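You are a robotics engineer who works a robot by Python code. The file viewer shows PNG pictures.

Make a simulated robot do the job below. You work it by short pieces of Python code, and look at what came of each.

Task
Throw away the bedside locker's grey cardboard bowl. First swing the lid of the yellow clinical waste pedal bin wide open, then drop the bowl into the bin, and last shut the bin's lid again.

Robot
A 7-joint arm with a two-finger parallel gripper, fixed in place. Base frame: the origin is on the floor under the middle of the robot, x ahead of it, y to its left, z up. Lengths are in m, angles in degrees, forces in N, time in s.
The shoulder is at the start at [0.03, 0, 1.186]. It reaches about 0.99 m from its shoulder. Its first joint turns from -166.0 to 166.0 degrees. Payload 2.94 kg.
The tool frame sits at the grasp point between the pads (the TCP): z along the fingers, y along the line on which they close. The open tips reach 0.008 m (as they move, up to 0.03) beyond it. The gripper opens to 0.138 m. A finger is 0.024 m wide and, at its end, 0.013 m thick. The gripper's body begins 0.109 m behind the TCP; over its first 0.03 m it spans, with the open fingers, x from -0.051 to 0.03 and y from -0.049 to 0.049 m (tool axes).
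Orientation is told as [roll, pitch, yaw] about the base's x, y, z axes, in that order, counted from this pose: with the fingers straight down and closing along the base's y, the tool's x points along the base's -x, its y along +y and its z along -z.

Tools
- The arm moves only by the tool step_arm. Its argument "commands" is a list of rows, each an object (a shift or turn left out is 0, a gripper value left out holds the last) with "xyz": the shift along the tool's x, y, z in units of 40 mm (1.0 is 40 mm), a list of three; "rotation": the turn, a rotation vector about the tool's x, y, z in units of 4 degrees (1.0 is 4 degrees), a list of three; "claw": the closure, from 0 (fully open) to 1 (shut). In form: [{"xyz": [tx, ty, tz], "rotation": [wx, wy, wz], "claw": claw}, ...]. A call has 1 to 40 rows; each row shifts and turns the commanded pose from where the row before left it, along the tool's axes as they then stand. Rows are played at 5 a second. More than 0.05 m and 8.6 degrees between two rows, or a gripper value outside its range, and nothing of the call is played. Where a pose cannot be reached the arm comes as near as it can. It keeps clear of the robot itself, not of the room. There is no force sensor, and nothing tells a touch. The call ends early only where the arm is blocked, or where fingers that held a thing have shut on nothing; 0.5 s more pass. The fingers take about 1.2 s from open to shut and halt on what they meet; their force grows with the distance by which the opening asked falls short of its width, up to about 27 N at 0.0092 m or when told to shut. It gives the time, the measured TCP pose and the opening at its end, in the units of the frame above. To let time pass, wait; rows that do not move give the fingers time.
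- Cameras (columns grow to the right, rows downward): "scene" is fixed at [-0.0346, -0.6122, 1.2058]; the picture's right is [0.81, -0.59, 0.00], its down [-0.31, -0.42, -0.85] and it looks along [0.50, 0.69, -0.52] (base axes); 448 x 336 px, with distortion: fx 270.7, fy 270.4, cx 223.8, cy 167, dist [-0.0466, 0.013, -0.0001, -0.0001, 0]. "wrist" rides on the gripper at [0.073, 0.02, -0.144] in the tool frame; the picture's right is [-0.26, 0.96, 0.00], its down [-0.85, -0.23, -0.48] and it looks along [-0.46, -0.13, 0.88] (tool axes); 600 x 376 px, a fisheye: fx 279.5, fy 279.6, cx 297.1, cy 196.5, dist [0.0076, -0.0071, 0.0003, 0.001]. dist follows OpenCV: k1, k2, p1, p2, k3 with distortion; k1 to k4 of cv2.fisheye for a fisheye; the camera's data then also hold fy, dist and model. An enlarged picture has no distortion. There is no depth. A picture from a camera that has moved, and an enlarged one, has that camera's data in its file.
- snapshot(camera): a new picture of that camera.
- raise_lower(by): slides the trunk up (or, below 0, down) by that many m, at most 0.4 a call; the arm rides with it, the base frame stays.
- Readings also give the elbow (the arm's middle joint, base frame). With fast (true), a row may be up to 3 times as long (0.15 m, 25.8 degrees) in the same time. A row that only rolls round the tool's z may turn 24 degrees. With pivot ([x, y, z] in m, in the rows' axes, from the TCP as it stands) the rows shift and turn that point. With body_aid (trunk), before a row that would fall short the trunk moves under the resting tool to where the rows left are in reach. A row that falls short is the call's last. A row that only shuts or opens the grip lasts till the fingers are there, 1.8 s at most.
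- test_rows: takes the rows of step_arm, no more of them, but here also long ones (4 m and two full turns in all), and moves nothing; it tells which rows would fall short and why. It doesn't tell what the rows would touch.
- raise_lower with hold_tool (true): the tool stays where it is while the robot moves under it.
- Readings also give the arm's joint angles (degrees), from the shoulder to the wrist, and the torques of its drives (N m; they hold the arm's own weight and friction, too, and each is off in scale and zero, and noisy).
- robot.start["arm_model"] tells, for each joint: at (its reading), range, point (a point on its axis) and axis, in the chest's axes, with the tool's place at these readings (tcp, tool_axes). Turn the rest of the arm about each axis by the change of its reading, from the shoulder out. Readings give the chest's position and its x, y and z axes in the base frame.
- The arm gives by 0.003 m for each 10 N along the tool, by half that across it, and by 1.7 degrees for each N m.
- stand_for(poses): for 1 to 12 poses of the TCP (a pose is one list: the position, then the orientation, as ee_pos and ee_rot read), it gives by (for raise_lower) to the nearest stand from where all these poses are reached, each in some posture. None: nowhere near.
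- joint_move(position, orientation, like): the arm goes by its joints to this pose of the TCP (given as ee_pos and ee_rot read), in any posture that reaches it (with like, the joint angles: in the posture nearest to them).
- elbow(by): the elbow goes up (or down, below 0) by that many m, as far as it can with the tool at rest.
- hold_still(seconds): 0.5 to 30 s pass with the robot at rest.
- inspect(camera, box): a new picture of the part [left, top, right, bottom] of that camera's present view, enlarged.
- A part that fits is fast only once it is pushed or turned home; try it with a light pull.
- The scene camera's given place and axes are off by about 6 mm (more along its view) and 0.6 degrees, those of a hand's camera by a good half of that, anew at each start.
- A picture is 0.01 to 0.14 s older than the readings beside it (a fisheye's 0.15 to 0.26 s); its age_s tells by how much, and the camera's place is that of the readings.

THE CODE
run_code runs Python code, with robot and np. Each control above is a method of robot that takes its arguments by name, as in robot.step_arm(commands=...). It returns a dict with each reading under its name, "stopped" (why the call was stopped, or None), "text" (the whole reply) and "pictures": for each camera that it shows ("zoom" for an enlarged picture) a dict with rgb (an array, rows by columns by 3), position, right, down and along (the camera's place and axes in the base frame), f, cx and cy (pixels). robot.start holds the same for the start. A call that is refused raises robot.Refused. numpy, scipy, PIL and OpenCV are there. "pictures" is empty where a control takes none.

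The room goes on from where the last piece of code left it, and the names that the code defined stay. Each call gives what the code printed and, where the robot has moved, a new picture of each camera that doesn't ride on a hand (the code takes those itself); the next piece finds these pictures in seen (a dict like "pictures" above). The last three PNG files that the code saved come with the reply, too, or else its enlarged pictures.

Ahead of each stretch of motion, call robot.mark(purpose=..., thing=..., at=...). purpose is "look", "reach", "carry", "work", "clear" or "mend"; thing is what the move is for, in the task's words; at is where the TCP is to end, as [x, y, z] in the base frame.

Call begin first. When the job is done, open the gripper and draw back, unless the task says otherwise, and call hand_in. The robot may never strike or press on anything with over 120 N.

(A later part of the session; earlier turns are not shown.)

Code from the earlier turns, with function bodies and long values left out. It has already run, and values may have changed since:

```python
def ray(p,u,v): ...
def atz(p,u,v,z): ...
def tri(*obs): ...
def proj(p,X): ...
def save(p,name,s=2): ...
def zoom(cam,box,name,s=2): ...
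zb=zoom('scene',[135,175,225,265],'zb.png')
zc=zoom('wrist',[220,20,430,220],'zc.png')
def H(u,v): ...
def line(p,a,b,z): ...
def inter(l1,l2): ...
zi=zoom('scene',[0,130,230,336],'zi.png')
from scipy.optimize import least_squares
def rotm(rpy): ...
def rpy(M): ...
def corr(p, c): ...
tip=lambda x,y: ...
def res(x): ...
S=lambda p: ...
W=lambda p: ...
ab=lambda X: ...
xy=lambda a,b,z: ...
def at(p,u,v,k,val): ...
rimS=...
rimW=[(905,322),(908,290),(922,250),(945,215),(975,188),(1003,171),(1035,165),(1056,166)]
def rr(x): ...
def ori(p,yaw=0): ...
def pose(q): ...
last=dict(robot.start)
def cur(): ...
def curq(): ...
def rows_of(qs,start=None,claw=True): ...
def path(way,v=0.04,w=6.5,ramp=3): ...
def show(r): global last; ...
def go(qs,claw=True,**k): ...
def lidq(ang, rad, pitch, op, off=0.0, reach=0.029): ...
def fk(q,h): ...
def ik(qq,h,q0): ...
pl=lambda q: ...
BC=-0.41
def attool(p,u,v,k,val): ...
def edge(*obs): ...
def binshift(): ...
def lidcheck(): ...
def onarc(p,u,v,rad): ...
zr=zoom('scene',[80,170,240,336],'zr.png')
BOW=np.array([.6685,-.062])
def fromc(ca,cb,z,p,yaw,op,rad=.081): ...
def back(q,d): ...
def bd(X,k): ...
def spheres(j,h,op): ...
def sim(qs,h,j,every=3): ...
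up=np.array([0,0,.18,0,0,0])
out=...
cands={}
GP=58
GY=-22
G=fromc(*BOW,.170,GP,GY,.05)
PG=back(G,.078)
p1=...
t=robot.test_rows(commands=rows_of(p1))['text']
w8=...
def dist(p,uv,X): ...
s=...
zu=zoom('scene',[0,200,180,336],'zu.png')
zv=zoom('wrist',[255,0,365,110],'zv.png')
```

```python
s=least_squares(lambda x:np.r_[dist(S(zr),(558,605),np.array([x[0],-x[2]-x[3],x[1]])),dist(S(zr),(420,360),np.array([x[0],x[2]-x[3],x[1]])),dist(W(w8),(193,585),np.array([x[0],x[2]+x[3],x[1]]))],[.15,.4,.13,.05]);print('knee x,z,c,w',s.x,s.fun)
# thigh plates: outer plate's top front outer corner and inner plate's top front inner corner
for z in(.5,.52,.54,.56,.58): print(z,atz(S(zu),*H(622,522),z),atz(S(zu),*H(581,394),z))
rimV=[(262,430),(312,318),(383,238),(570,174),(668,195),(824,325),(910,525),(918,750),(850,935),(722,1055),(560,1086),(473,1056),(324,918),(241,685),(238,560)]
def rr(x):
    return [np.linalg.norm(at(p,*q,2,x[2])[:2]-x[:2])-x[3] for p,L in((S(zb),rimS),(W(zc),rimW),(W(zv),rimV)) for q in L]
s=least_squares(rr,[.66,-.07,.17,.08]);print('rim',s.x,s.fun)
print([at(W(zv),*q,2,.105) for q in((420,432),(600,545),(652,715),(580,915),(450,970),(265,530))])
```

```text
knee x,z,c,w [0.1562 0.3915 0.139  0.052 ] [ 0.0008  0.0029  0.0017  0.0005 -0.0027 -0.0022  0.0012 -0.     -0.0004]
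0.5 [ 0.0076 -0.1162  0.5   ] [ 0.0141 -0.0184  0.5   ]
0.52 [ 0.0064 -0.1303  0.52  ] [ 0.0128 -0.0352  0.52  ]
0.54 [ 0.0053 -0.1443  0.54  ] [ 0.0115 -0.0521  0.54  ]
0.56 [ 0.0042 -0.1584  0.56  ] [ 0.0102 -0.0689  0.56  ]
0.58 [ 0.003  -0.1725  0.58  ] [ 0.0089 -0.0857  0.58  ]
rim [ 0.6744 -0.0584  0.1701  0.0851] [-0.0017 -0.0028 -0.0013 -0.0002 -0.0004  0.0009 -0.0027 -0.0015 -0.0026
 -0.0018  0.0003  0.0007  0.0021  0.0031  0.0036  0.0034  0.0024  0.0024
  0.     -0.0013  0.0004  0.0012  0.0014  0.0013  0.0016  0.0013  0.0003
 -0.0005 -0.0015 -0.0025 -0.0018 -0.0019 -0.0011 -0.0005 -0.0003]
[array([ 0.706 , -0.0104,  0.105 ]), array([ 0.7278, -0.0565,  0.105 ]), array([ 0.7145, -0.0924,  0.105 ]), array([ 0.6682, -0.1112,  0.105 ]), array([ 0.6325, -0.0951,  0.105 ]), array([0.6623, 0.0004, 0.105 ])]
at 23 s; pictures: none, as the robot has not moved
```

```python
BOW=np.array([.673,-.059])
G=fromc(*BOW,.169,GP,GY,.05); PG=back(G,.078)
show(robot.raise_lower(by=-0.13))
w9=robot.snapshot(camera='wrist')['pictures']['wrist']; save(w9,'w9.png')
q=curq();q[5]=.05
pp=path([q,[.50,-.014,.305,59,-24,.05],PG],v=.04)
t=robot.test_rows(commands=rows_of(list(pp)+[G]))['text'];print(t)
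if t.startswith('every') and not last['stopped']:
    go(pp)
    w10=robot.snapshot(camera='wrist')['pictures']['wrist']; save(w10,'w10.png'); zw=zoom('scene',[90,110,250,270],'zw.png')
```

```text
stopped None t 25.1 q [  0.4312  -0.015    0.3592  60.9    -27.1      0.0502] 
 joints [-57.5, 70.4, 0.4, 123.3, 29.2, -40.7, 102.8] 
 torq [-1.08, -18.18, -0.75, -1.45, 0.09, -0.93, -0.09] elbow [0.3613 0.0571 0.9457] chest [0.0002, -0.0001, 0.8559]
every row is in reach
stopped None t 26.9 q [  0.5612  -0.0132   0.2345  58.0998 -22.1      0.0502] 
 joints [-58.5, 92.0, -4.9, 85.1, 31.6, -26.9, 94.7] 
 torq [-0.35, -22.65, -1.69, -3.43, 0.0, -1.17, -0.04] elbow [0.3701 0.059  0.8116] chest [-0.0006, -0.0001, 0.8591]
at 27 s; pictures: scene, w9.png, w10.png, zw.png
```

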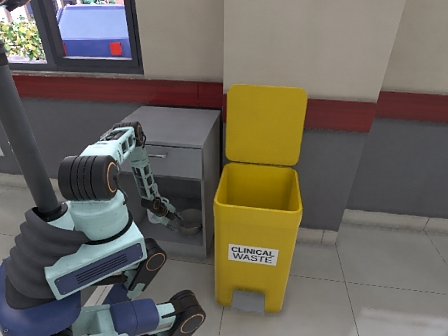

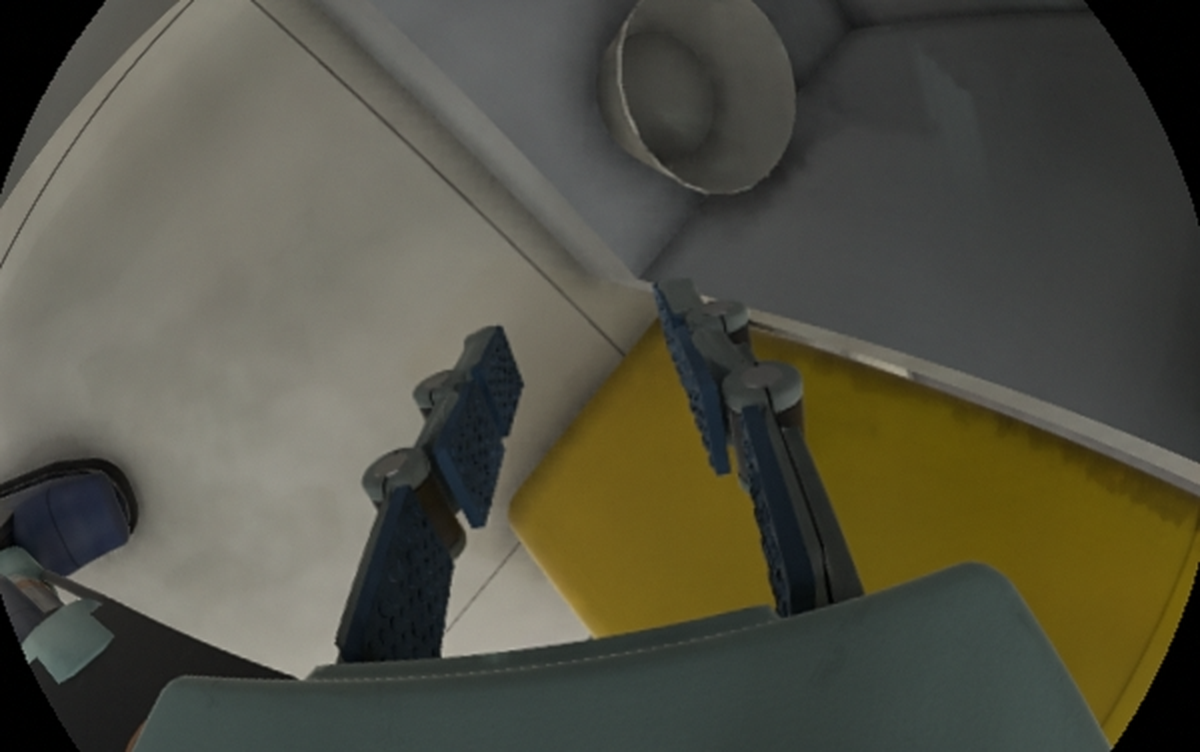

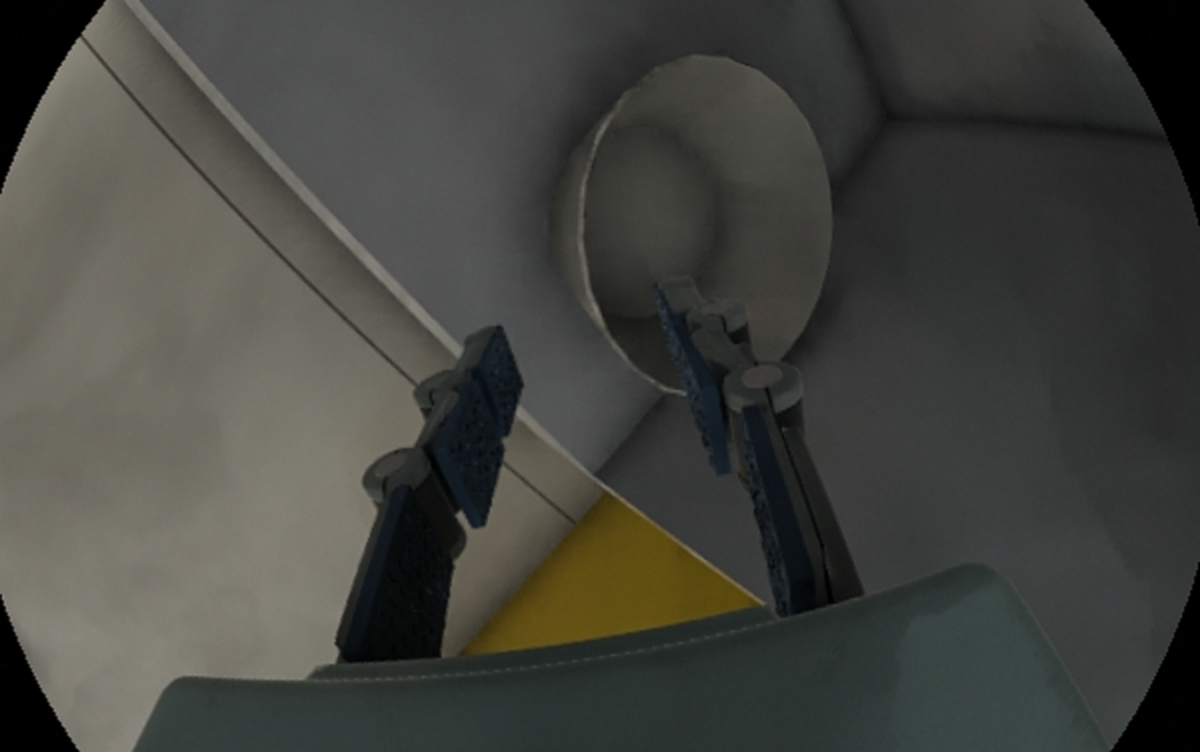

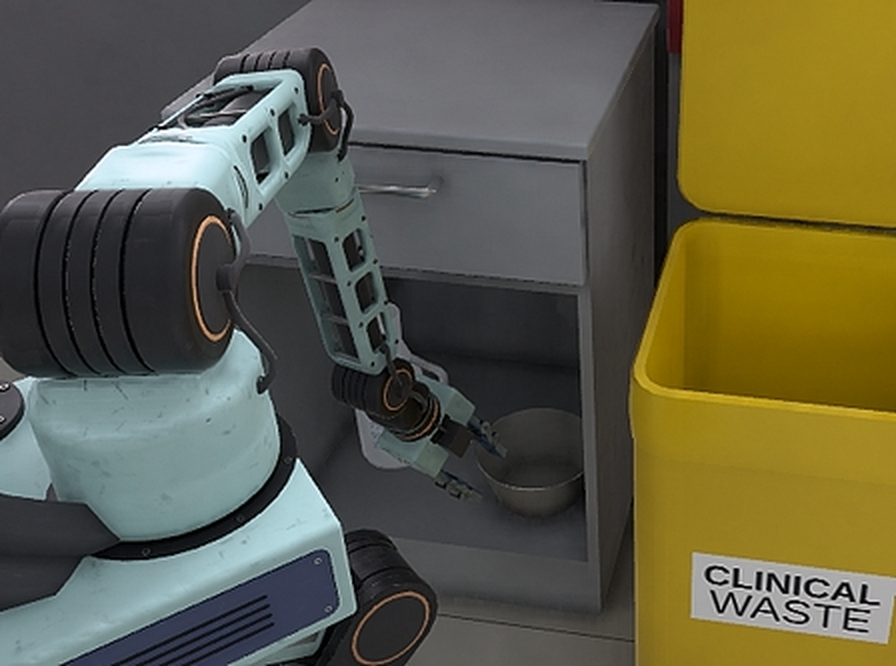

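```python
rim10=[(582,185),(596,135),(622,96),(660,66),(700,55),(750,66),(795,103),(822,160),(832,220),(822,290),(800,338),(580,240),(590,295),(615,345),(650,381)]
rim9=[(617,60),(630,15),(780,40),(795,95),(785,150),(750,188),(715,194),(680,181),(640,143),(620,95)]
def rr(x):
    return [np.linalg.norm(at(p,*q,2,x[2])[:2]-x[:2])-x[3] for p,L in((W(w10),rim10),(W(w9),rim9),(W(zv),rimV)) for q in L]
s=least_squares(rr,[.66,-.07,.17,.08]);print('rim',s.x,np.abs(s.fun).max())
print('shelf edge',edge((W(w10),300,190),(W(w9),500,135),(W(w8),440,135),(S(zb),400,493)))
BOW=s.x[:2];G=fromc(*BOW,s.x[2]-.004,GP,GY,.04,s.x[3]-.0015);print(G)
out=[G*[1,1,1,1,1,0],G*[1,1,1,1,1,0]+[-.014,.006,.035,0,0,0],fromc(.56,-.045,.215,GP+1,-33,0),fromc(.46,-.055,.24,GP+4,-49,0),fromc(.42,-.075,.29,GP+7,-58,0)]
print(robot.test_rows(commands=rows_of([G]+list(path(out,v=.035))))['text'])
j=sim([G]+list(path(out,v=.035)),.858,np.array(last['joint angles']),1)
```

```text
rim [ 0.6744 -0.0561  0.1738  0.0835] 0.002592489030029191
shelf edge [0.5489 0.0971]
[  0.5983  -0.0254   0.1698  58.     -22.       0.04  ]
every row is in reach
0 [  0.598  -0.025   0.17   58.    -22.      0.04 ] [-59. 105. -10.  64.  38. -17.  91.] 0.0 0.021 ('shelf', 'fing')
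1 [  0.596  -0.024   0.18   58.    -22.      0.   ] [-59. 103.  -9.  67.  37. -19.  92.] 0.0 0.031 ('handle', 'fore4')
2 [  0.589  -0.021   0.2    58.    -22.      0.   ] [-58.  99.  -7.  73.  34. -21.  93.] 0.0 0.028 ('handle', 'fore4')
3 [  0.561  -0.013   0.209  58.141 -23.805   0.   ] [-59.  96.  -6.  80.  35. -25.  95.] 0.0 0.035 ('handle', 'fore4')
4 [  0.529  -0.007   0.211  58.473 -27.712   0.   ] [-61.  95.  -4.  85.  39. -29.  97.] 0.0 0.045 ('handle', 'fore4')
5 [  0.498  -0.002   0.214  58.907 -32.158   0.   ] [-63.  94.  -3.  89.  43. -32.  99.] 0.0 0.055 ('handle', 'fore4')
6 [  0.466   0.002   0.22   59.578 -37.076   0.   ] [-64.  93.  -1.  94.  47. -34. 101.] 0.0 0.064 ('handle', 'fore4')
7 [  0.436   0.005   0.227  60.604 -42.72    0.   ] [-64.  91.   1.  98.  51. -35. 103.] 0.0 0.072 ('handle', 'fore4')
8 [  0.409   0.006   0.239  61.883 -48.527   0.   ] [-64.  89.   3. 102.  54. -36. 106.] 0.0 0.079 ('handle', 'fore4')
9 [  0.389   0.002   0.261  63.447 -53.872   0.   ] [-62.  85.   4. 107.  56. -36. 108.] 0.0 0.089 ('handle', 'fore4')
10 [  0.38   -0.003   0.28   64.479 -56.692   0.   ] [-61.  82.   5. 111.  57. -35. 109.] 0.0 0.099 ('handle', 'fore4')
11 [  0.377  -0.006   0.29   65.    -58.      0.   ] [-60.  80.   5. 113.  57. -35. 110.] 0.0 0.1 ('handle', 'fore')
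at 27 s; pictures: scene
```

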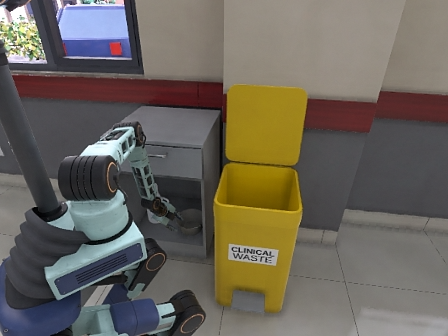

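```python
G=fromc(*BOW,.169,GP+1,GY,.036,.0835)
q=curq();q[5]=.05
pp=list(path([q,G],v=.025,ramp=2))+[G,G*[1,1,1,1,1,0]]
go(pp)
w11=robot.snapshot(camera='wrist')['pictures']['wrist']; save(w11,'w11.png'); zx=zoom('scene',[120,160,230,260],'zx.png')
```

```text
stopped None t 29.0 q [  0.5968  -0.0231   0.1694  58.6997 -21.7      0.0058] 
 joints [-57.6, 104.7, -8.4, 63.7, 37.0, -17.2, 90.1] 
 torq [-0.93, -22.78, -2.29, -5.44, 0.08, -1.0, -0.06] elbow [0.3541 0.0465 0.7332] chest [-0.0006, -0.0001, 0.8591]
at 29 s; pictures: scene, w11.png, zx.png
```

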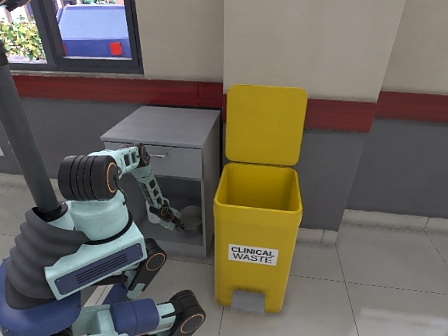

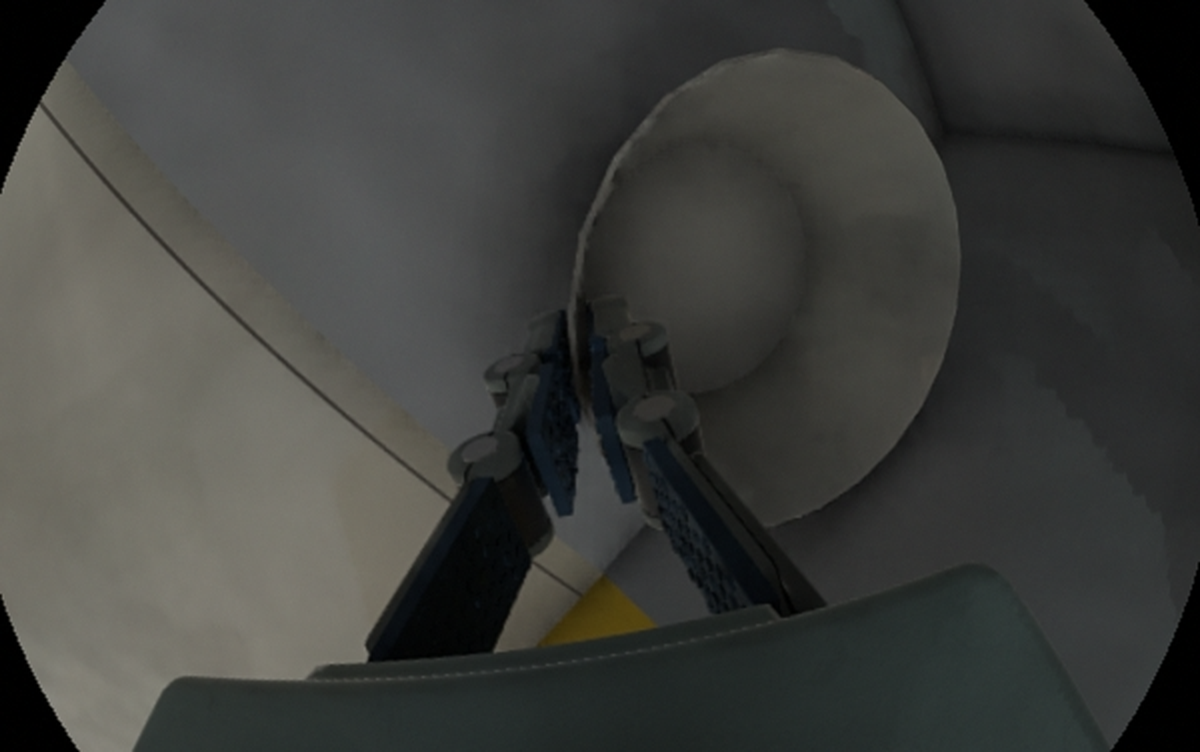

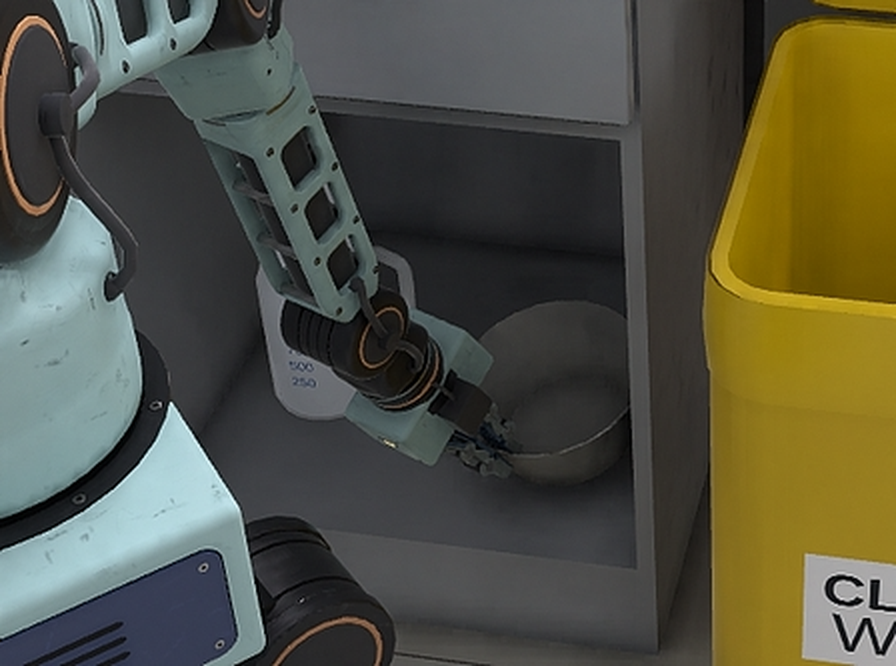

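```python
q=curq();q[5]=0
DROP=fromc(.447,-.42,.60,69,-43,0)
out=[q,q+[-.016,.007,.035,0,0,0],fromc(.56,-.042,.215,60,-33,0),fromc(.46,-.052,.24,62,-49,0),fromc(.415,-.078,.30,66,-58,0)]
pp=path(out,v=.035)
t=robot.test_rows(commands=rows_of(pp))['text'];print(t)
if t.startswith('every'):
    robot.mark(purpose='carry',thing="bedside locker's grey cardboard bowl",at=[float(v) for v in pose(DROP)[0]])
    go(pp)
    w12=robot.snapshot(camera='wrist')['pictures']['wrist']; save(w12,'w12.png'); zy=zoom('scene',[110,150,250,280],'zy.png')
```

```text
every row is in reach
stopped None t 31.7 q [  0.3715  -0.0103   0.2996  66.     -58.       0.0058] 
 joints [-58.9, 78.3, 5.2, 115.3, 55.6, -34.7, 110.3] 
 torq [-1.26, -20.24, -0.8, 0.2, 0.2, -0.8, -0.07] elbow [0.367  0.0674 0.8955] chest [-0.0, -0.0006, 0.8569]
at 32 s; pictures: scene, w12.png, zy.png
```

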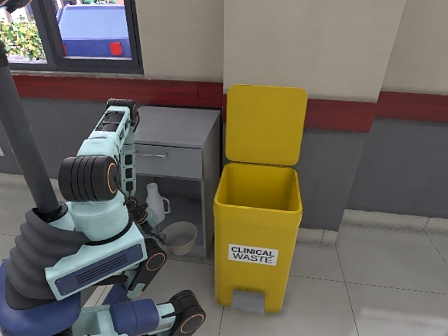

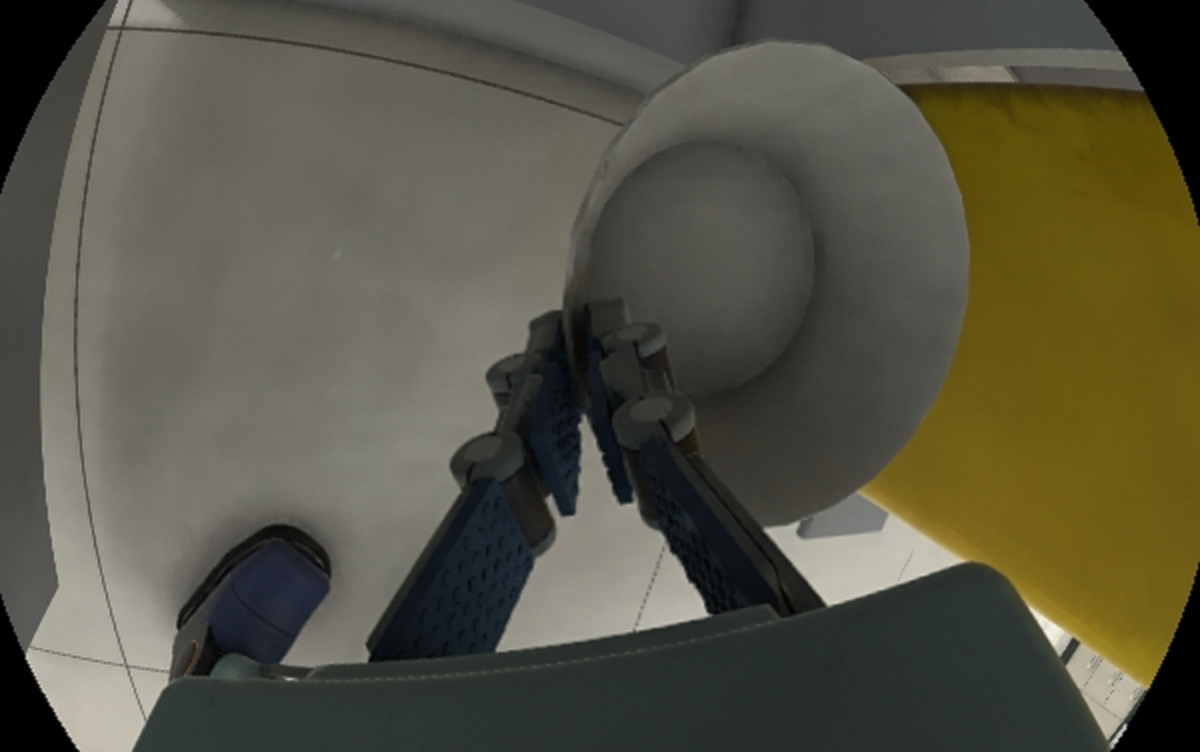

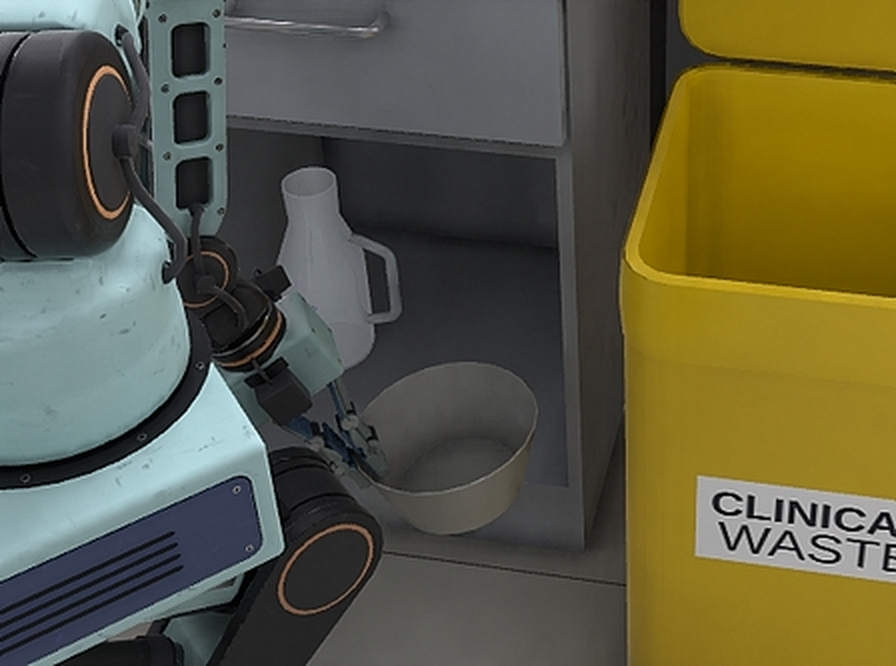

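```python
def rest(q):
    q=np.array(q);q[5]=0
    a=path([q,fromc(.402,-.125,.655,67,-58,0),fromc(.412,-.19,.725,69,-53,0),fromc(.441,-.375,.725,70,-44,0),DROP],v=.04)
    d=DROP+[0,0,0,0,0,.07]
    b=path([d,[.44,-.385,.76,69,-39,.075],[.52,-.405,.92,67,-20,.08],[.60,BC,.995,64,-2,.085],[.645,BC,.975,65,0,.08],GL],v=.04)
    c=path([GL]+[lidq(a_,r_,p,.06) for a_,r_,p in((90,.283,65),(75,.283,57),(60,.284,46),(45,.286,34),(30,.29,23),(15,.303,12),(6,.317,6))]+[lidq(0,.319,3,.06,-.008)],v=.03,ramp=5)
    return a,b,c
DROP=fromc(.447,-.42,.615,71,-43,0); GL=np.array([.659,BC,.921,67,0,.06])
for h in (1.04,1.09):
    print('h',h);j=np.array(last['joint angles'])
    for seg in rest(curq()+[0,0,h-.857,0,0,0]): j=sim(seg,h,j,3);print()
```

```text
h 1.04
0 [  0.37   -0.011   0.495  66.005 -58.      0.   ] [-59.  77.   5. 117.  55. -35. 111.] 0.0 0.052 ('handle', 'cam')
3 [  0.361  -0.03    0.593  66.407 -58.      0.   ] [-57.  60.   4. 131.  56. -32. 108.] 0.0 0.087 ('handle', 'cam')
6 [  0.36   -0.08    0.693  67.809 -56.571   0.   ] [-54.  40.  -4. 141.  57. -21.  96.] 0.0 0.126 ('handle', 'fing')
9 [  0.368  -0.181   0.725  69.375 -49.969   0.   ] [-34.  33.  -6. 141.  37. -13.  86.] 0.0 0.114 ('binl', 'fing')
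12 [  0.38   -0.293   0.725  69.803 -44.861   0.   ] [-12.  36.  -2. 130.  21.  -6.  79.] 0.0 0.092 ('binl', 'fing')
15 [  0.387  -0.358   0.652  70.73  -43.075   0.   ] [ -0.  50.   2. 117.  15.  -7.  75.] 0.0 0.076 ('binf', 'fing')
17 [  0.388  -0.365   0.615  71.    -43.      0.   ] [  1.  56.   3. 114.  14.  -9.  75.] 0.0 0.067 ('binf', 'fing')

0 [  0.391  -0.366   0.627  70.831 -42.965   0.07 ] [  0.  55.   3. 114.  14.  -8.  75.] 0.0 0.047 ('binf', 'fing')
3 [  0.424  -0.38    0.72   69.53  -40.68    0.074] [ -4.  43.  -1. 113.  14.   4.  75.] 0.0 0.107 ('binl', 'fing')
6 [  0.467  -0.394   0.823  68.305 -33.92    0.077] [ -6.  34.  -2. 106.  11.  19.  73.] 0.0 0.116 ('lid', 'fing')
9 [  0.52   -0.405   0.921  66.985 -19.885   0.08 ] [-1. 31.  4. 91. 10. 36. 62.] 0.0 0.055 ('lid', 'fing')
12 [ 0.595 -0.41   0.995 64.024 -2.482  0.085] [ 1. 38. 10. 68. 11. 54. 48.] 0.0 0.042 ('lid', 'fing')
14 [ 0.653 -0.41   0.958 65.69   0.     0.074] [-4. 51.  9. 51.  8. 59. 51.] 0.0 0.004 ('lid', 'fing')
15 [ 0.658 -0.41   0.933 66.565  0.     0.065] [-5. 53.  9. 50.  8. 58. 51.] 0.0 -0.004 ('lid', 'fing')
16 [ 0.659 -0.41   0.921 67.     0.     0.06 ] [-5. 54.  8. 50.  8. 57. 51.] 0.0 -0.013 ('lid', 'fing')

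0 [ 0.653 -0.41   0.922 66.834  0.     0.06 ] [-5. 53.  9. 53.  8. 56. 50.] 0.0 -0.012 ('lid', 'fing')
1 [ 0.642 -0.41   0.922 66.401  0.     0.06 ] [-3. 50.  9. 57.  9. 54. 49.] 0.0 -0.016 ('lid', 'fing')
2 [ 0.624 -0.41   0.923 65.538  0.     0.06 ] [-1. 47. 10. 64. 10. 50. 47.] 0.0 -0.016 ('lid', 'fing')
3 [ 0.601 -0.41   0.923 64.001  0.     0.06 ] [ 2. 43. 12. 72. 11. 46. 44.] 0.0 -0.016 ('lid', 'fing')
4 [ 0.572 -0.41   0.92  61.191  0.     0.06 ] [ 8. 39. 15. 81. 15. 40. 38.] 0.0 0.01 ('lid', 'fing')
6 [ 0.515 -0.41   0.91  54.264  0.     0.06 ] [24. 35. 27. 97. 24. 29. 21.] 0.0 0.068 ('lid', 'fing')
9 [ 0.435 -0.41   0.876 41.944  0.     0.06 ] [ 59.  46.  54. 114.  32.  15.  -7.] 0.0 0.15 ('lid', 'fing')
12 [ 0.366 -0.41   0.822 29.486  0.     0.06 ] [ 80.  70.  62. 120.  23.  10. -25.] 0.0 0.175 ('binf', 'fing')
15 [ 0.311 -0.41   0.755 17.986  0.     0.06 ] [ 92.  90.  57. 115.  15.  20. -38.] 0.0 0.098 ('binf', 'fing')
18 [ 0.264 -0.41   0.681  7.496  0.     0.06 ] [ 99. 106.  51. 101.  11.  38. -48.] 0.0 0.026 ('binf', 'fing')
19 [ 0.257 -0.41   0.659  5.312  0.     0.06 ] [ 99. 109.  49.  95.  10.  42. -50.] 0.0 0.008 ('binf', 'fing')
20 [ 0.255 -0.41   0.642  4.019  0.     0.06 ] [ 98. 112.  49.  92.   9.  45. -51.] 0.0 -0.001 ('binf', 'fing')
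21 [ 0.254 -0.41   0.63   3.308  0.     0.06 ] [ 98. 114.  49.  89.   9.  47. -52.] 0.0 -0.001 ('binf', 'fing')
22 [ 0.254 -0.41   0.624  3.     0.     0.06 ] [ 98. 115.  48.  88.   9.  48. -52.] 0.0 -0.001 ('binf', 'fing')

h 1.09
0 [  0.369  -0.012   0.545  66.016 -58.      0.   ] [-58.  77.   5. 118.  55. -35. 111.] 0.0 0.057 ('handle', 'cam')
3 [  0.359  -0.049   0.643  66.835 -58.      0.   ] [-54.  60.   4. 132.  52. -32. 109.] 0.0 0.117 ('handle', 'fing')
6 [  0.363  -0.128   0.725  69.03  -52.827   0.   ] [-42.  43.  -3. 140.  39. -22. 100.] 0.0 0.14 ('drawer', 'fing')
9 [  0.375  -0.246   0.725  69.615 -46.837   0.   ] [-19.  44.  -3. 133.  17. -16.  93.] 0.0 0.09 ('binl', 'fing')
12 [  0.386  -0.346   0.692  70.432 -43.323   0.   ] [ -3.  52.   0. 118.   5. -10.  87.] 0.0 0.088 ('binl', 'fing')
15 [  0.388  -0.365   0.615  71.    -43.      0.   ] [ -1.  64.   1. 109.   3. -12.  86.] 0.0 0.067 ('binf', 'fing')

0 [  0.391  -0.366   0.627  70.831 -42.965   0.07 ] [ -1.  63.   1. 110.   3. -11.  86.] 0.0 0.047 ('binf', 'fing')
3 [  0.424  -0.38    0.72   69.53  -40.68    0.074] [ -3.  50.   1. 111.   3.  -2.  86.] 0.0 0.107 ('binl', 'fing')
6 [  0.467  -0.394   0.823  68.305 -33.92    0.077] [ -1.  40.   4. 106.   1.  13.  81.] 0.0 0.116 ('lid', 'fing')
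9 [  0.52   -0.405   0.921  66.985 -19.885   0.08 ] [ 6. 36. 14. 94.  0. 30. 68.] 0.0 0.055 ('lid', 'fing')
12 [ 0.595 -0.41   0.995 64.024 -2.482  0.085] [ 8. 42. 22. 72.  1. 46. 53.] 0.0 0.042 ('lid', 'fing')
14 [ 0.653 -0.41   0.958 65.69   0.     0.074] [ 1. 54. 20. 56. -2. 52. 54.] 0.0 0.004 ('lid', 'fing')
15 [ 0.658 -0.41   0.933 66.565  0.     0.065] [-0. 56. 20. 54. -3. 52. 55.] 0.0 -0.004 ('lid', 'fing')
16 [ 0.659 -0.41   0.921 67.     0.     0.06 ] [-0. 58. 19. 54. -3. 51. 55.] 0.0 -0.013 ('lid', 'fing')

0 [ 0.653 -0.41   0.922 66.834  0.     0.06 ] [ 0. 56. 19. 56. -3. 50. 54.] 0.0 -0.012 ('lid', 'fing')
1 [ 0.642 -0.41   0.922 66.401  0.     0.06 ] [ 2. 54. 20. 61. -3. 48. 54.] 0.0 -0.016 ('lid', 'fing')
2 [ 0.624 -0.41   0.923 65.538  0.     0.06 ] [ 5. 52. 21. 67. -2. 44. 52.] 0.0 -0.016 ('lid', 'fing')
3 [ 0.601 -0.41   0.923 64.001  0.     0.06 ] [ 9. 48. 23. 74. -0. 40. 49.] 0.0 -0.016 ('lid', 'fing')
4 [ 0.572 -0.41   0.92  61.191  0.     0.06 ] [15. 45. 27. 83.  2. 33. 45.] 0.0 0.01 ('lid', 'fing')
6 [ 0.515 -0.41   0.91  54.264  0.     0.06 ] [32. 43. 39. 99.  6. 22. 33.] 0.0 0.068 ('lid', 'fing')
9 [ 0.435 -0.41   0.876 41.944  0.     0.06 ] [ 61.  57.  57. 114.   1.   8.  16.] 0.0 0.15 ('lid', 'fing')
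12 [ 0.366 -0.41   0.822 29.486  0.     0.06 ] [ 81.  81.  62. 118. -10.   8.   0.] 0.0 0.175 ('binf', 'fing')
15 [ 0.311 -0.41   0.755 17.986  0.     0.06 ] [ 96. 104.  59. 110. -17.  21. -16.] 0.0 0.098 ('binf', 'fing')
18 [ 0.264 -0.41   0.681  7.496  0.     0.06 ] [103. 118.  55.  93. -10.  41. -37.] 0.0 0.026 ('binf', 'fing')
19 [ 0.257 -0.41   0.659  5.312  0.     0.06 ] [100. 118.  51.  87.   0.  46. -46.] 0.0 0.008 ('binf', 'fing')
20 [ 0.255 -0.41   0.642  4.019  0.     0.06 ] [ 96. 118.  48.  82.   7.  49. -53.] 0.0 -0.001 ('binf', 'fing')
21 [ 0.254 -0.41   0.63   3.308  0.     0.06 ] [ 94. 118.  46.  79.  12.  52. -57.] 0.0 -0.001 ('binf', 'fing')
22 [ 0.254 -0.41   0.624  3.     0.     0.06 ] [ 92. 118.  45.  77.  15.  53. -59.] 0.0 -0.001 ('binf', 'fing')
at 32 s; pictures: none, as the robot has not moved
```

```python
def rest(q,yd,pd):
    q=np.array(q);q[5]=0
    D=fromc(.447,-.42,.615,pd,yd,0)
    a=path([q,fromc(.403,-.125,.655,66,-60,0),fromc(.416,-.19,.725,66,-57,0),fromc(.443,-.375,.725,pd,yd-1,0),D],v=.04)
    d=D+[0,0,0,0,0,.07]
    b=path([d,[.44,-.385,.76,pd+1,yd+8,.075],[.52,-.405,.92,66,-18,.08],[.60,BC,.995,64,-2,.085],[.645,BC,.975,65,0,.08],GL],v=.04)
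    c=path([GL]+[lidq(a_,r_,p,.06) for a_,r_,p in((90,.283,65),(75,.283,57),(60,.284,46),(45,.286,34),(30,.29,23),(15,.303,12),(6,.317,6))]+[lidq(0,.319,3,.06,-.008)],v=.03,ramp=5)
    return a,b,c
for h,yd,pd in ((1.0,-45,66),(1.0,-50,66),(1.02,-47,66),(1.02,-52,66),(0.98,-45,66)):
    print('h',h,yd,pd);j=np.array(last['joint angles']);segs=rest(curq()+[0,0,h-.857,0,0,0],yd,pd)
    for seg in segs:
        J=[j]
        for q in seg: j,e=ik(q,h,j);J.append(j)
        J=np.array(J);print('  end',j.round(),'max',np.abs(J).max(0).round(),'step',np.abs(np.diff(J,axis=0)).max().round())
    print('  ',robot.test_rows(commands=rows_of(np.vstack(segs[:2])-[0,0,h-.857,0,0,0]))['text'])
```

```text
h 1.0 -45 66
  end [  6.  51.  10. 120.  25. -16.  63.] max [ 59.  78.  12. 143.  84.  35. 111.] step 12.0
  end [-9. 53. -1. 46. 16. 63. 49.] max [  9.  53.  10. 120.  28.  66.  63.] step 12.0
  end [ 69.  89.  19.  95.  65.  68. -86.] max [ 70.  89.  32. 122.  82.  68.  86.] step 15.0
   every row is in reach
h 1.0 -50 66
  end [  2.  51.   8. 120.  32. -17.  64.] max [ 59.  78.  12. 143.  83.  35. 111.] step 13.0
  end [-12.  53.  -8.  46.  22.  64.  47.] max [ 17.  53.  15. 120.  36.  66.  64.] step 12.0
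  end [ 60.  87.   9.  95.  75.  77. -89.] max [ 60.  87.  17. 122.  89.  77.  89.] step 15.0
   every row is in reach
h 1.02 -47 66
  end [  1.  54.   5. 118.  19. -17.  73.] max [ 59.  78.  11. 142.  72.  35. 111.] step 11.0
  end [-7. 53.  5. 48. 10. 60. 50.] max [  7.  54.   7. 118.  20.  62.  73.] step 11.0
  end [ 92. 106.  42.  91.  26.  49. -63.] max [ 93. 106.  60. 121.  47.  60.  63.] step 12.0
   every row is in reach
h 1.02 -52 66
  end [ -3.  54.   4. 118.  26. -17.  74.] max [ 59.  78.  12. 142.  72.  35. 111.] step 9.0
  end [-9. 53. -1. 48. 16. 60. 48.] max [ 13.  54.  11. 118.  28.  63.  74.] step 11.0
  end [ 76.  95.  26.  91.  55.  62. -81.] max [ 77.  95.  43. 121.  76.  62.  81.] step 15.0
   every row is in reach
h 0.98 -45 66
  end [ 10.  48.  14. 121.  37. -16.  50.] max [ 60.  78.  14. 143.  94.  35. 111.] step 15.0
  end [-13.  53. -11.  43.  25.  67.  46.] max [ 17.  53.  18. 121.  41.  70.  56.] step 12.0
  end [ 54.  83.   4.  98.  81.  83. -90.] max [ 54.  83.  11. 122.  91.  83.  90.] step 14.0
   every row is in reach
at 32 s; pictures: scene
```

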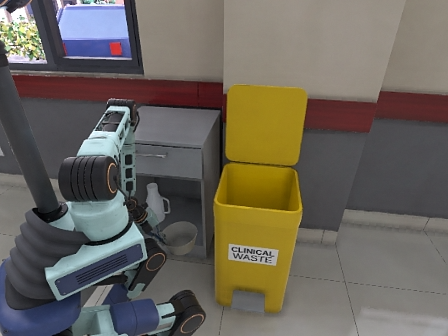

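```python
DROP=fromc(.447,-.42,.615,66,-50,0)
robot.mark(purpose='carry',thing="bedside locker's grey cardboard bowl",at=[float(v) for v in pose(DROP)[0]])
show(robot.raise_lower(by=0.148))
segs=rest(curq(),-50,66)
t=robot.test_rows(commands=rows_of(np.vstack(segs[:2])))['text'];print(t)
if t.startswith('every') and not last['stopped'] and last['gripper_width']>.003:
    go(segs[0])
    w13=robot.snapshot(camera='wrist')['pictures']['wrist']; save(w13,'w13.png'); zz=zoom('scene',[185,60,335,230],'zz.png')
```

```text
stopped None t 34.1 q [  0.373   -0.0092   0.4469  65.9    -57.9      0.0058] 
 joints [-59.4, 78.4, 4.8, 115.3, 55.4, -34.3, 110.9] 
 torq [-0.5, -19.54, -0.46, 0.11, 0.12, -0.69, -0.07] elbow [0.3699 0.0711 1.043 ] chest [0.0004, -0.0004, 1.0043]
every row is in reach
stopped None t 38.2 q [  0.3934  -0.3574   0.6162  66.1    -50.2      0.0058] 
 joints [0.7, 51.1, 6.7, 119.3, 31.0, -16.3, 65.8] 
 torq [-0.68, -20.72, 0.08, -4.88, -0.13, -0.87, 0.02] elbow [ 0.2337 -0.2342  1.2019] chest [0.0003, -0.0004, 1.0038]
at 38 s; pictures: scene, w13.png, zz.png
```

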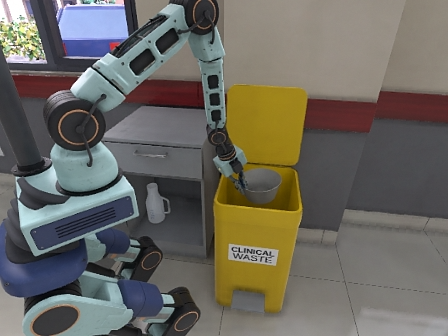

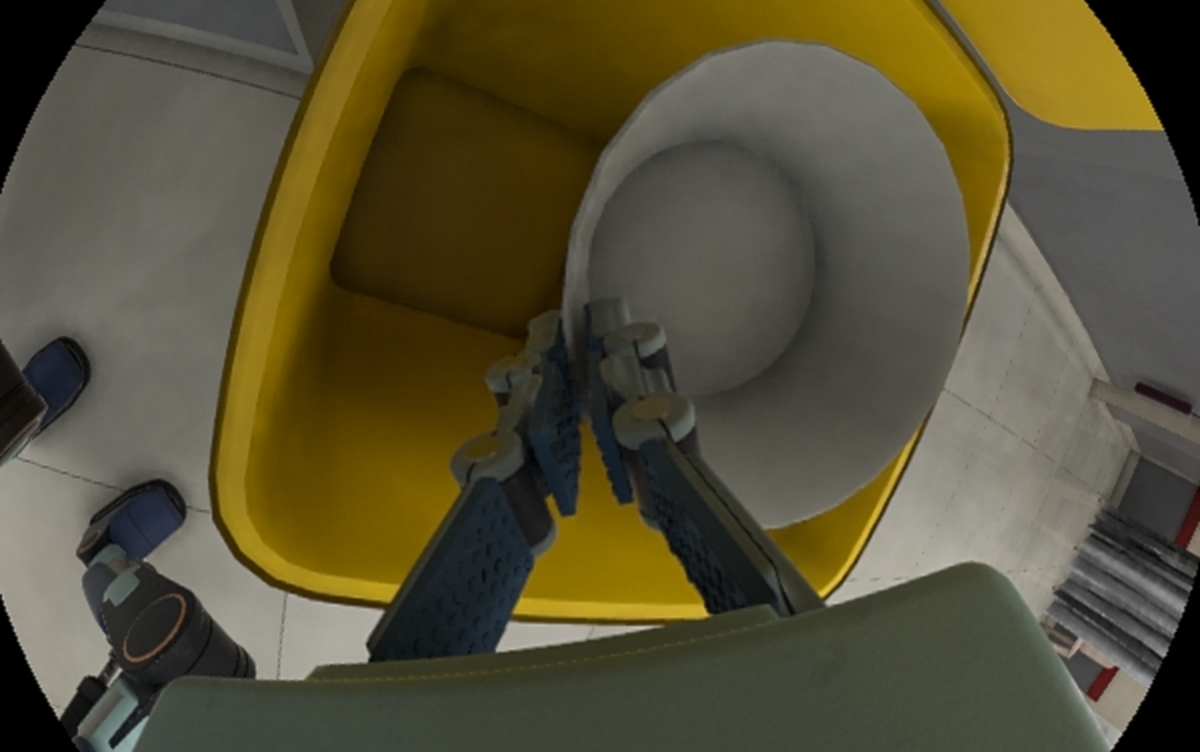

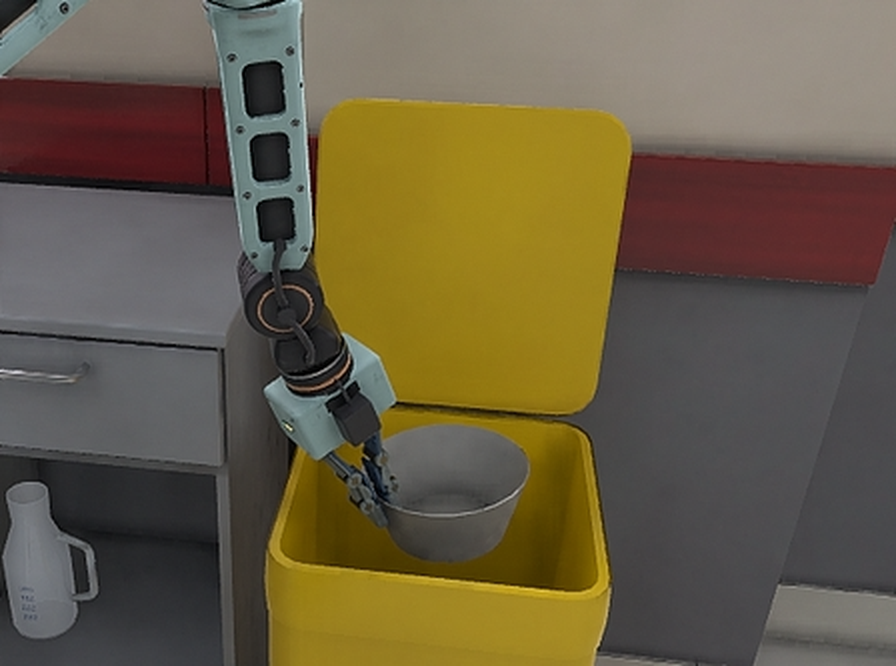

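```python
robot.mark(purpose='clear',thing="bedside locker's grey cardboard bowl",at=[float(v) for v in cur()[0]])
show(robot.step_arm(commands=[{'claw':1-.07/.138}]))
w14=robot.snapshot(camera='wrist')['pictures']['wrist']; save(w14,'w14.png')
q=curq()
GL=np.array([.657,BC,.920,67,0,.062])
b_=path([q,[.44,-.385,.76,67,-42,.075],[.52,-.405,.92,66,-18,.08],[.595,BC,.995,65,-2,.085],[.64,BC,.975,66,0,.085],GL],v=.036)
c_=path([GL]+[lidq(a_,r_,p,.06) for a_,r_,p in((90,.281,65),(75,.282,57),(60,.284,46),(45,.286,34),(30,.29,23),(15,.303,12),(6,.317,6))]+[lidq(0,.319,3,.06,-.008)],v=.03,ramp=5)
print(robot.test_rows(commands=rows_of(np.vstack([b_,c_[::2]])))['text']);print(b_[-8:])
```

```text
stopped None t 39.1 q [  0.3937  -0.3577   0.6161  66.2    -50.2      0.0698] 
 joints [0.7, 51.1, 6.6, 119.3, 31.1, -16.2, 65.8] 
 torq [-1.61, -19.92, 0.19, -4.53, -0.05, -0.71, -0.1] elbow [ 0.232  -0.233   1.2024] chest [0.0004, -0.0004, 1.0038]
every row is in reach
[[  0.5263  -0.4057   0.9291  65.9071 -16.3285   0.0805]
 [  0.546   -0.4077   0.9574  65.5509 -10.9767   0.0822]
 [  0.5689  -0.4093   0.9832  65.1811  -5.6361   0.0841]
 [  0.6002  -0.41     0.9946  65.0281  -1.6476   0.085 ]
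 [  0.6321  -0.41     0.9818  65.7245  -0.1637   0.085 ]
 [  0.6513  -0.41     0.9539  66.4955   0.       0.0786]
 [  0.6564  -0.41     0.9315  66.8481   0.       0.0677]
 [  0.657   -0.41     0.92    67.       0.       0.062 ]]
at 39 s; pictures: scene, w14.png
```

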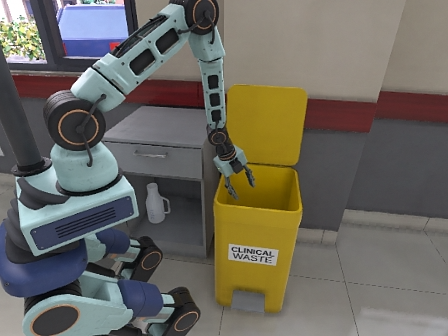

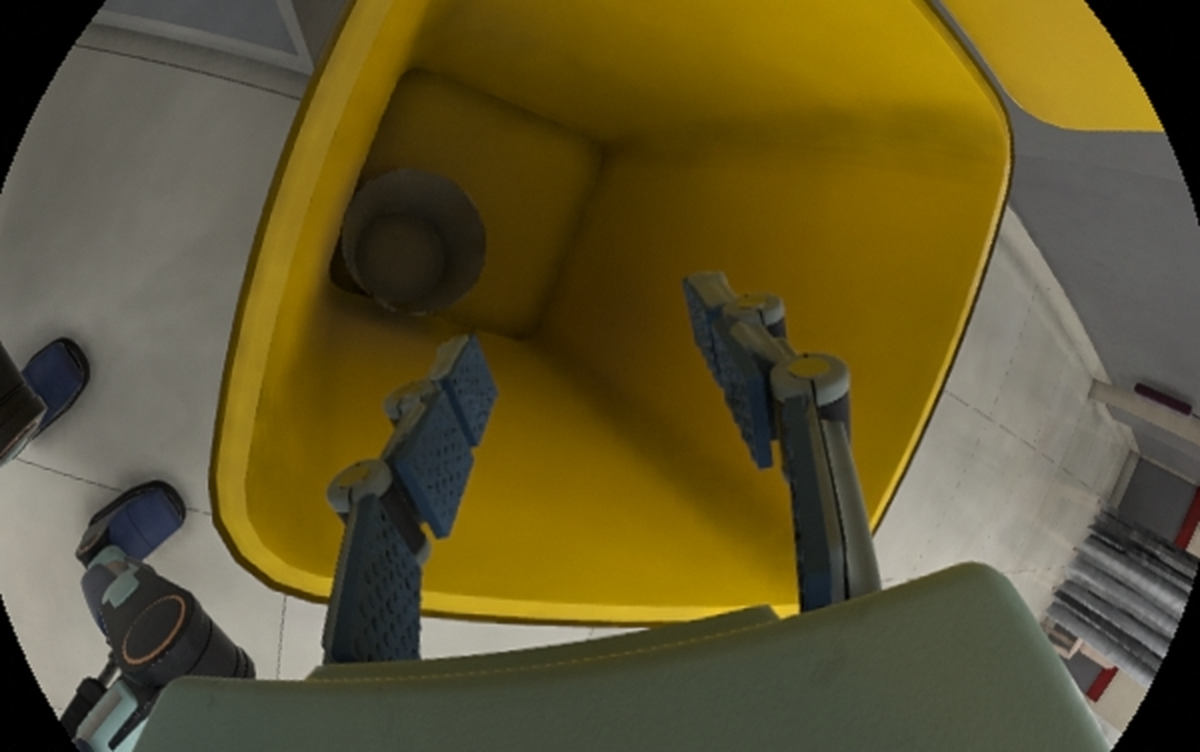

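```python
robot.mark(purpose='reach',thing='lid of the yellow clinical waste pedal bin',at=[float(v) for v in pose(GL)[0]])
go(b_)
w15=robot.snapshot(camera='wrist')['pictures']['wrist']; save(w15,'w15.png')
q=curq();q[5]=.062
END=lidq(0,.320,3,.062,-.008)
c_=path([q]+[lidq(a_,r_,p,.062) for a_,r_,p in((90,.281,65),(75,.282,57),(60,.284,46),(45,.286,34),(30,.291,23),(15,.306,12),(6,.318,6))]+[END],v=.03,ramp=6)
print(len(c_),robot.test_rows(commands=rows_of(list(c_)+[[.19,BC,.64,5,0,.1],[.17,BC,.74,15,0,.138]]))['text'])
j=sim(c_,1.004,np.array(last['joint angles']),4)
```

```text
stopped None t 43.2 q [ 0.657  -0.4106  0.9205 66.8997  0.2     0.062 ] 
 joints [-11.7, 52.7, -7.5, 47.1, 22.3, 63.2, 45.8] 
 torq [-1.53, -26.92, -1.15, -10.89, 0.27, -0.57, -0.13] elbow [ 0.2747 -0.1923  1.1959] chest [0.0004, -0.0004, 1.0038]
24 every row is in reach
0 [ 0.652 -0.41   0.921 66.756  0.168  0.062] [-12.  51.  -7.  49.  22.  62.  45.] 0.0 -0.013 ('lid', 'fing')
1 [ 0.643 -0.41   0.921 66.398  0.104  0.062] [-11.  49.  -7.  54.  23.  60.  44.] 0.0 -0.016 ('lid', 'fing')
2 [ 0.628 -0.41   0.921 65.704  0.026  0.062] [-10.  46.  -7.  59.  24.  57.  42.] 0.0 -0.016 ('lid', 'fing')
3 [ 0.609 -0.41   0.921 64.529  0.     0.062] [-9. 42. -6. 66. 25. 54. 38.] 0.0 -0.016 ('lid', 'fing')
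4 [ 0.585 -0.41   0.92  62.419  0.     0.062] [-6. 38. -4. 75. 27. 49. 33.] 0.0 -0.004 ('lid', 'fing')
8 [ 0.472 -0.41   0.895 47.906  0.     0.062] [ 20.  27.  12. 106.  57.  35. -10.] 0.0 0.111 ('lid', 'fing')
12 [ 0.376 -0.41   0.832 31.176  0.     0.062] [ 42.  36.  17. 121.  87.  46. -62.] 0.0 0.186 ('binf', 'fing')
16 [ 0.3   -0.41   0.744 16.034  0.     0.062] [ 55.  59.  13. 117.  84.  63. -84.] 0.0 0.086 ('binf', 'fing')
19 [ 0.259 -0.41   0.673  6.481  0.     0.062] [ 60.  78.  10. 104.  77.  73. -89.] 0.0 0.019 ('binf', 'fing')
20 [ 0.255 -0.41   0.654  4.84   0.     0.062] [ 60.  82.  10. 100.  76.  75. -89.] 0.0 0.004 ('binf', 'fing')
21 [ 0.253 -0.41   0.64   3.825  0.     0.062] [ 60.  85.  10.  97.  75.  76. -89.] 0.0 0.0 ('binf', 'fing')
22 [ 0.253 -0.41   0.63   3.253  0.     0.062] [ 60.  87.  10.  95.  75.  77. -89.] 0.0 0.0 ('binf', 'fing')
23 [ 0.253 -0.41   0.625  3.     0.     0.062] [ 60.  88.  10.  94.  75.  77. -89.] 0.0 0.0 ('binf', 'fing')
at 43 s; pictures: scene, w15.png
```

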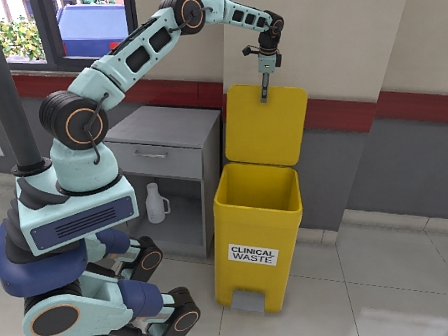

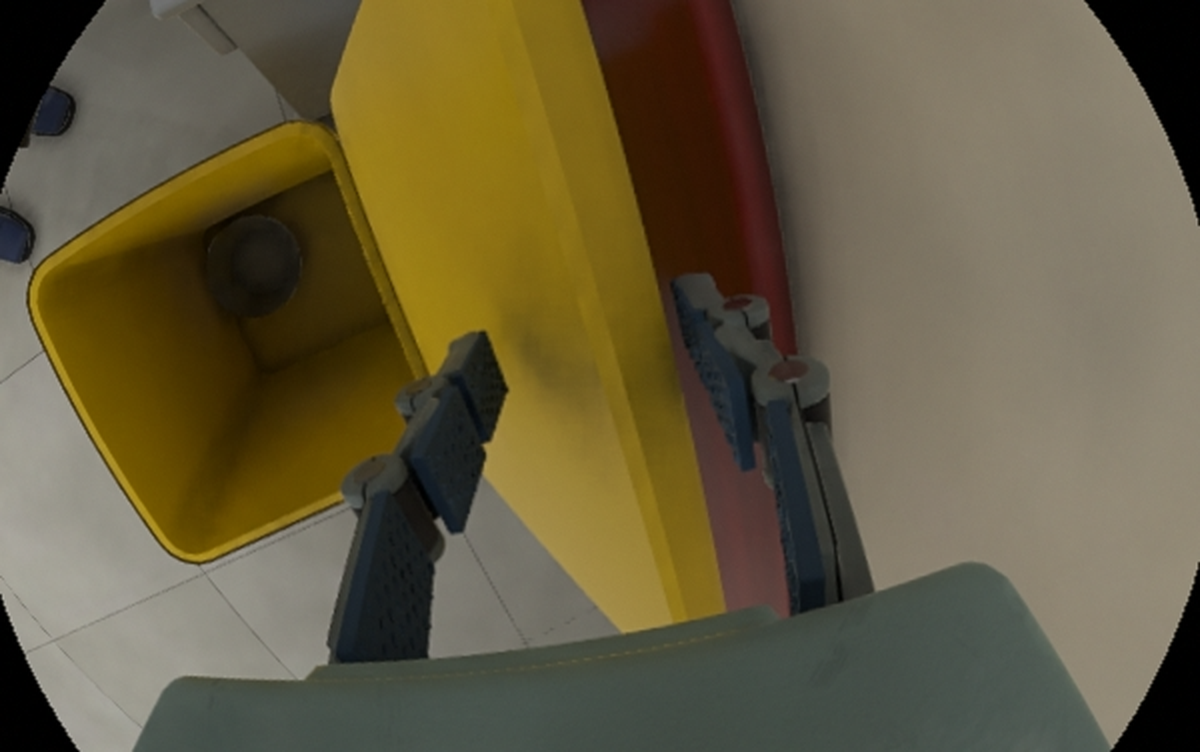

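```python
robot.mark(purpose='work',thing='lid of the yellow clinical waste pedal bin',at=[float(v) for v in pose(END)[0]])
go(c_)
w16=robot.snapshot(camera='wrist')['pictures']['wrist']; save(w16,'w16.png')
zA=zoom('scene',[270,190,325,232],'zA.png')
```

```text
stopped None t 48.5 q [ 0.2517 -0.4113  0.625   3.1    -0.1     0.062 ] 
 joints [64.8, 88.5, 14.2, 94.0, 70.5, 72.7, -87.7] 
 torq [-1.02, -20.17, 4.0, -1.62, 0.06, 2.75, -0.05] elbow [-0.0936 -0.3642  0.9793] chest [0.0004, -0.0004, 1.0046]
at 48 s; pictures: scene, w16.png, zA.png
```

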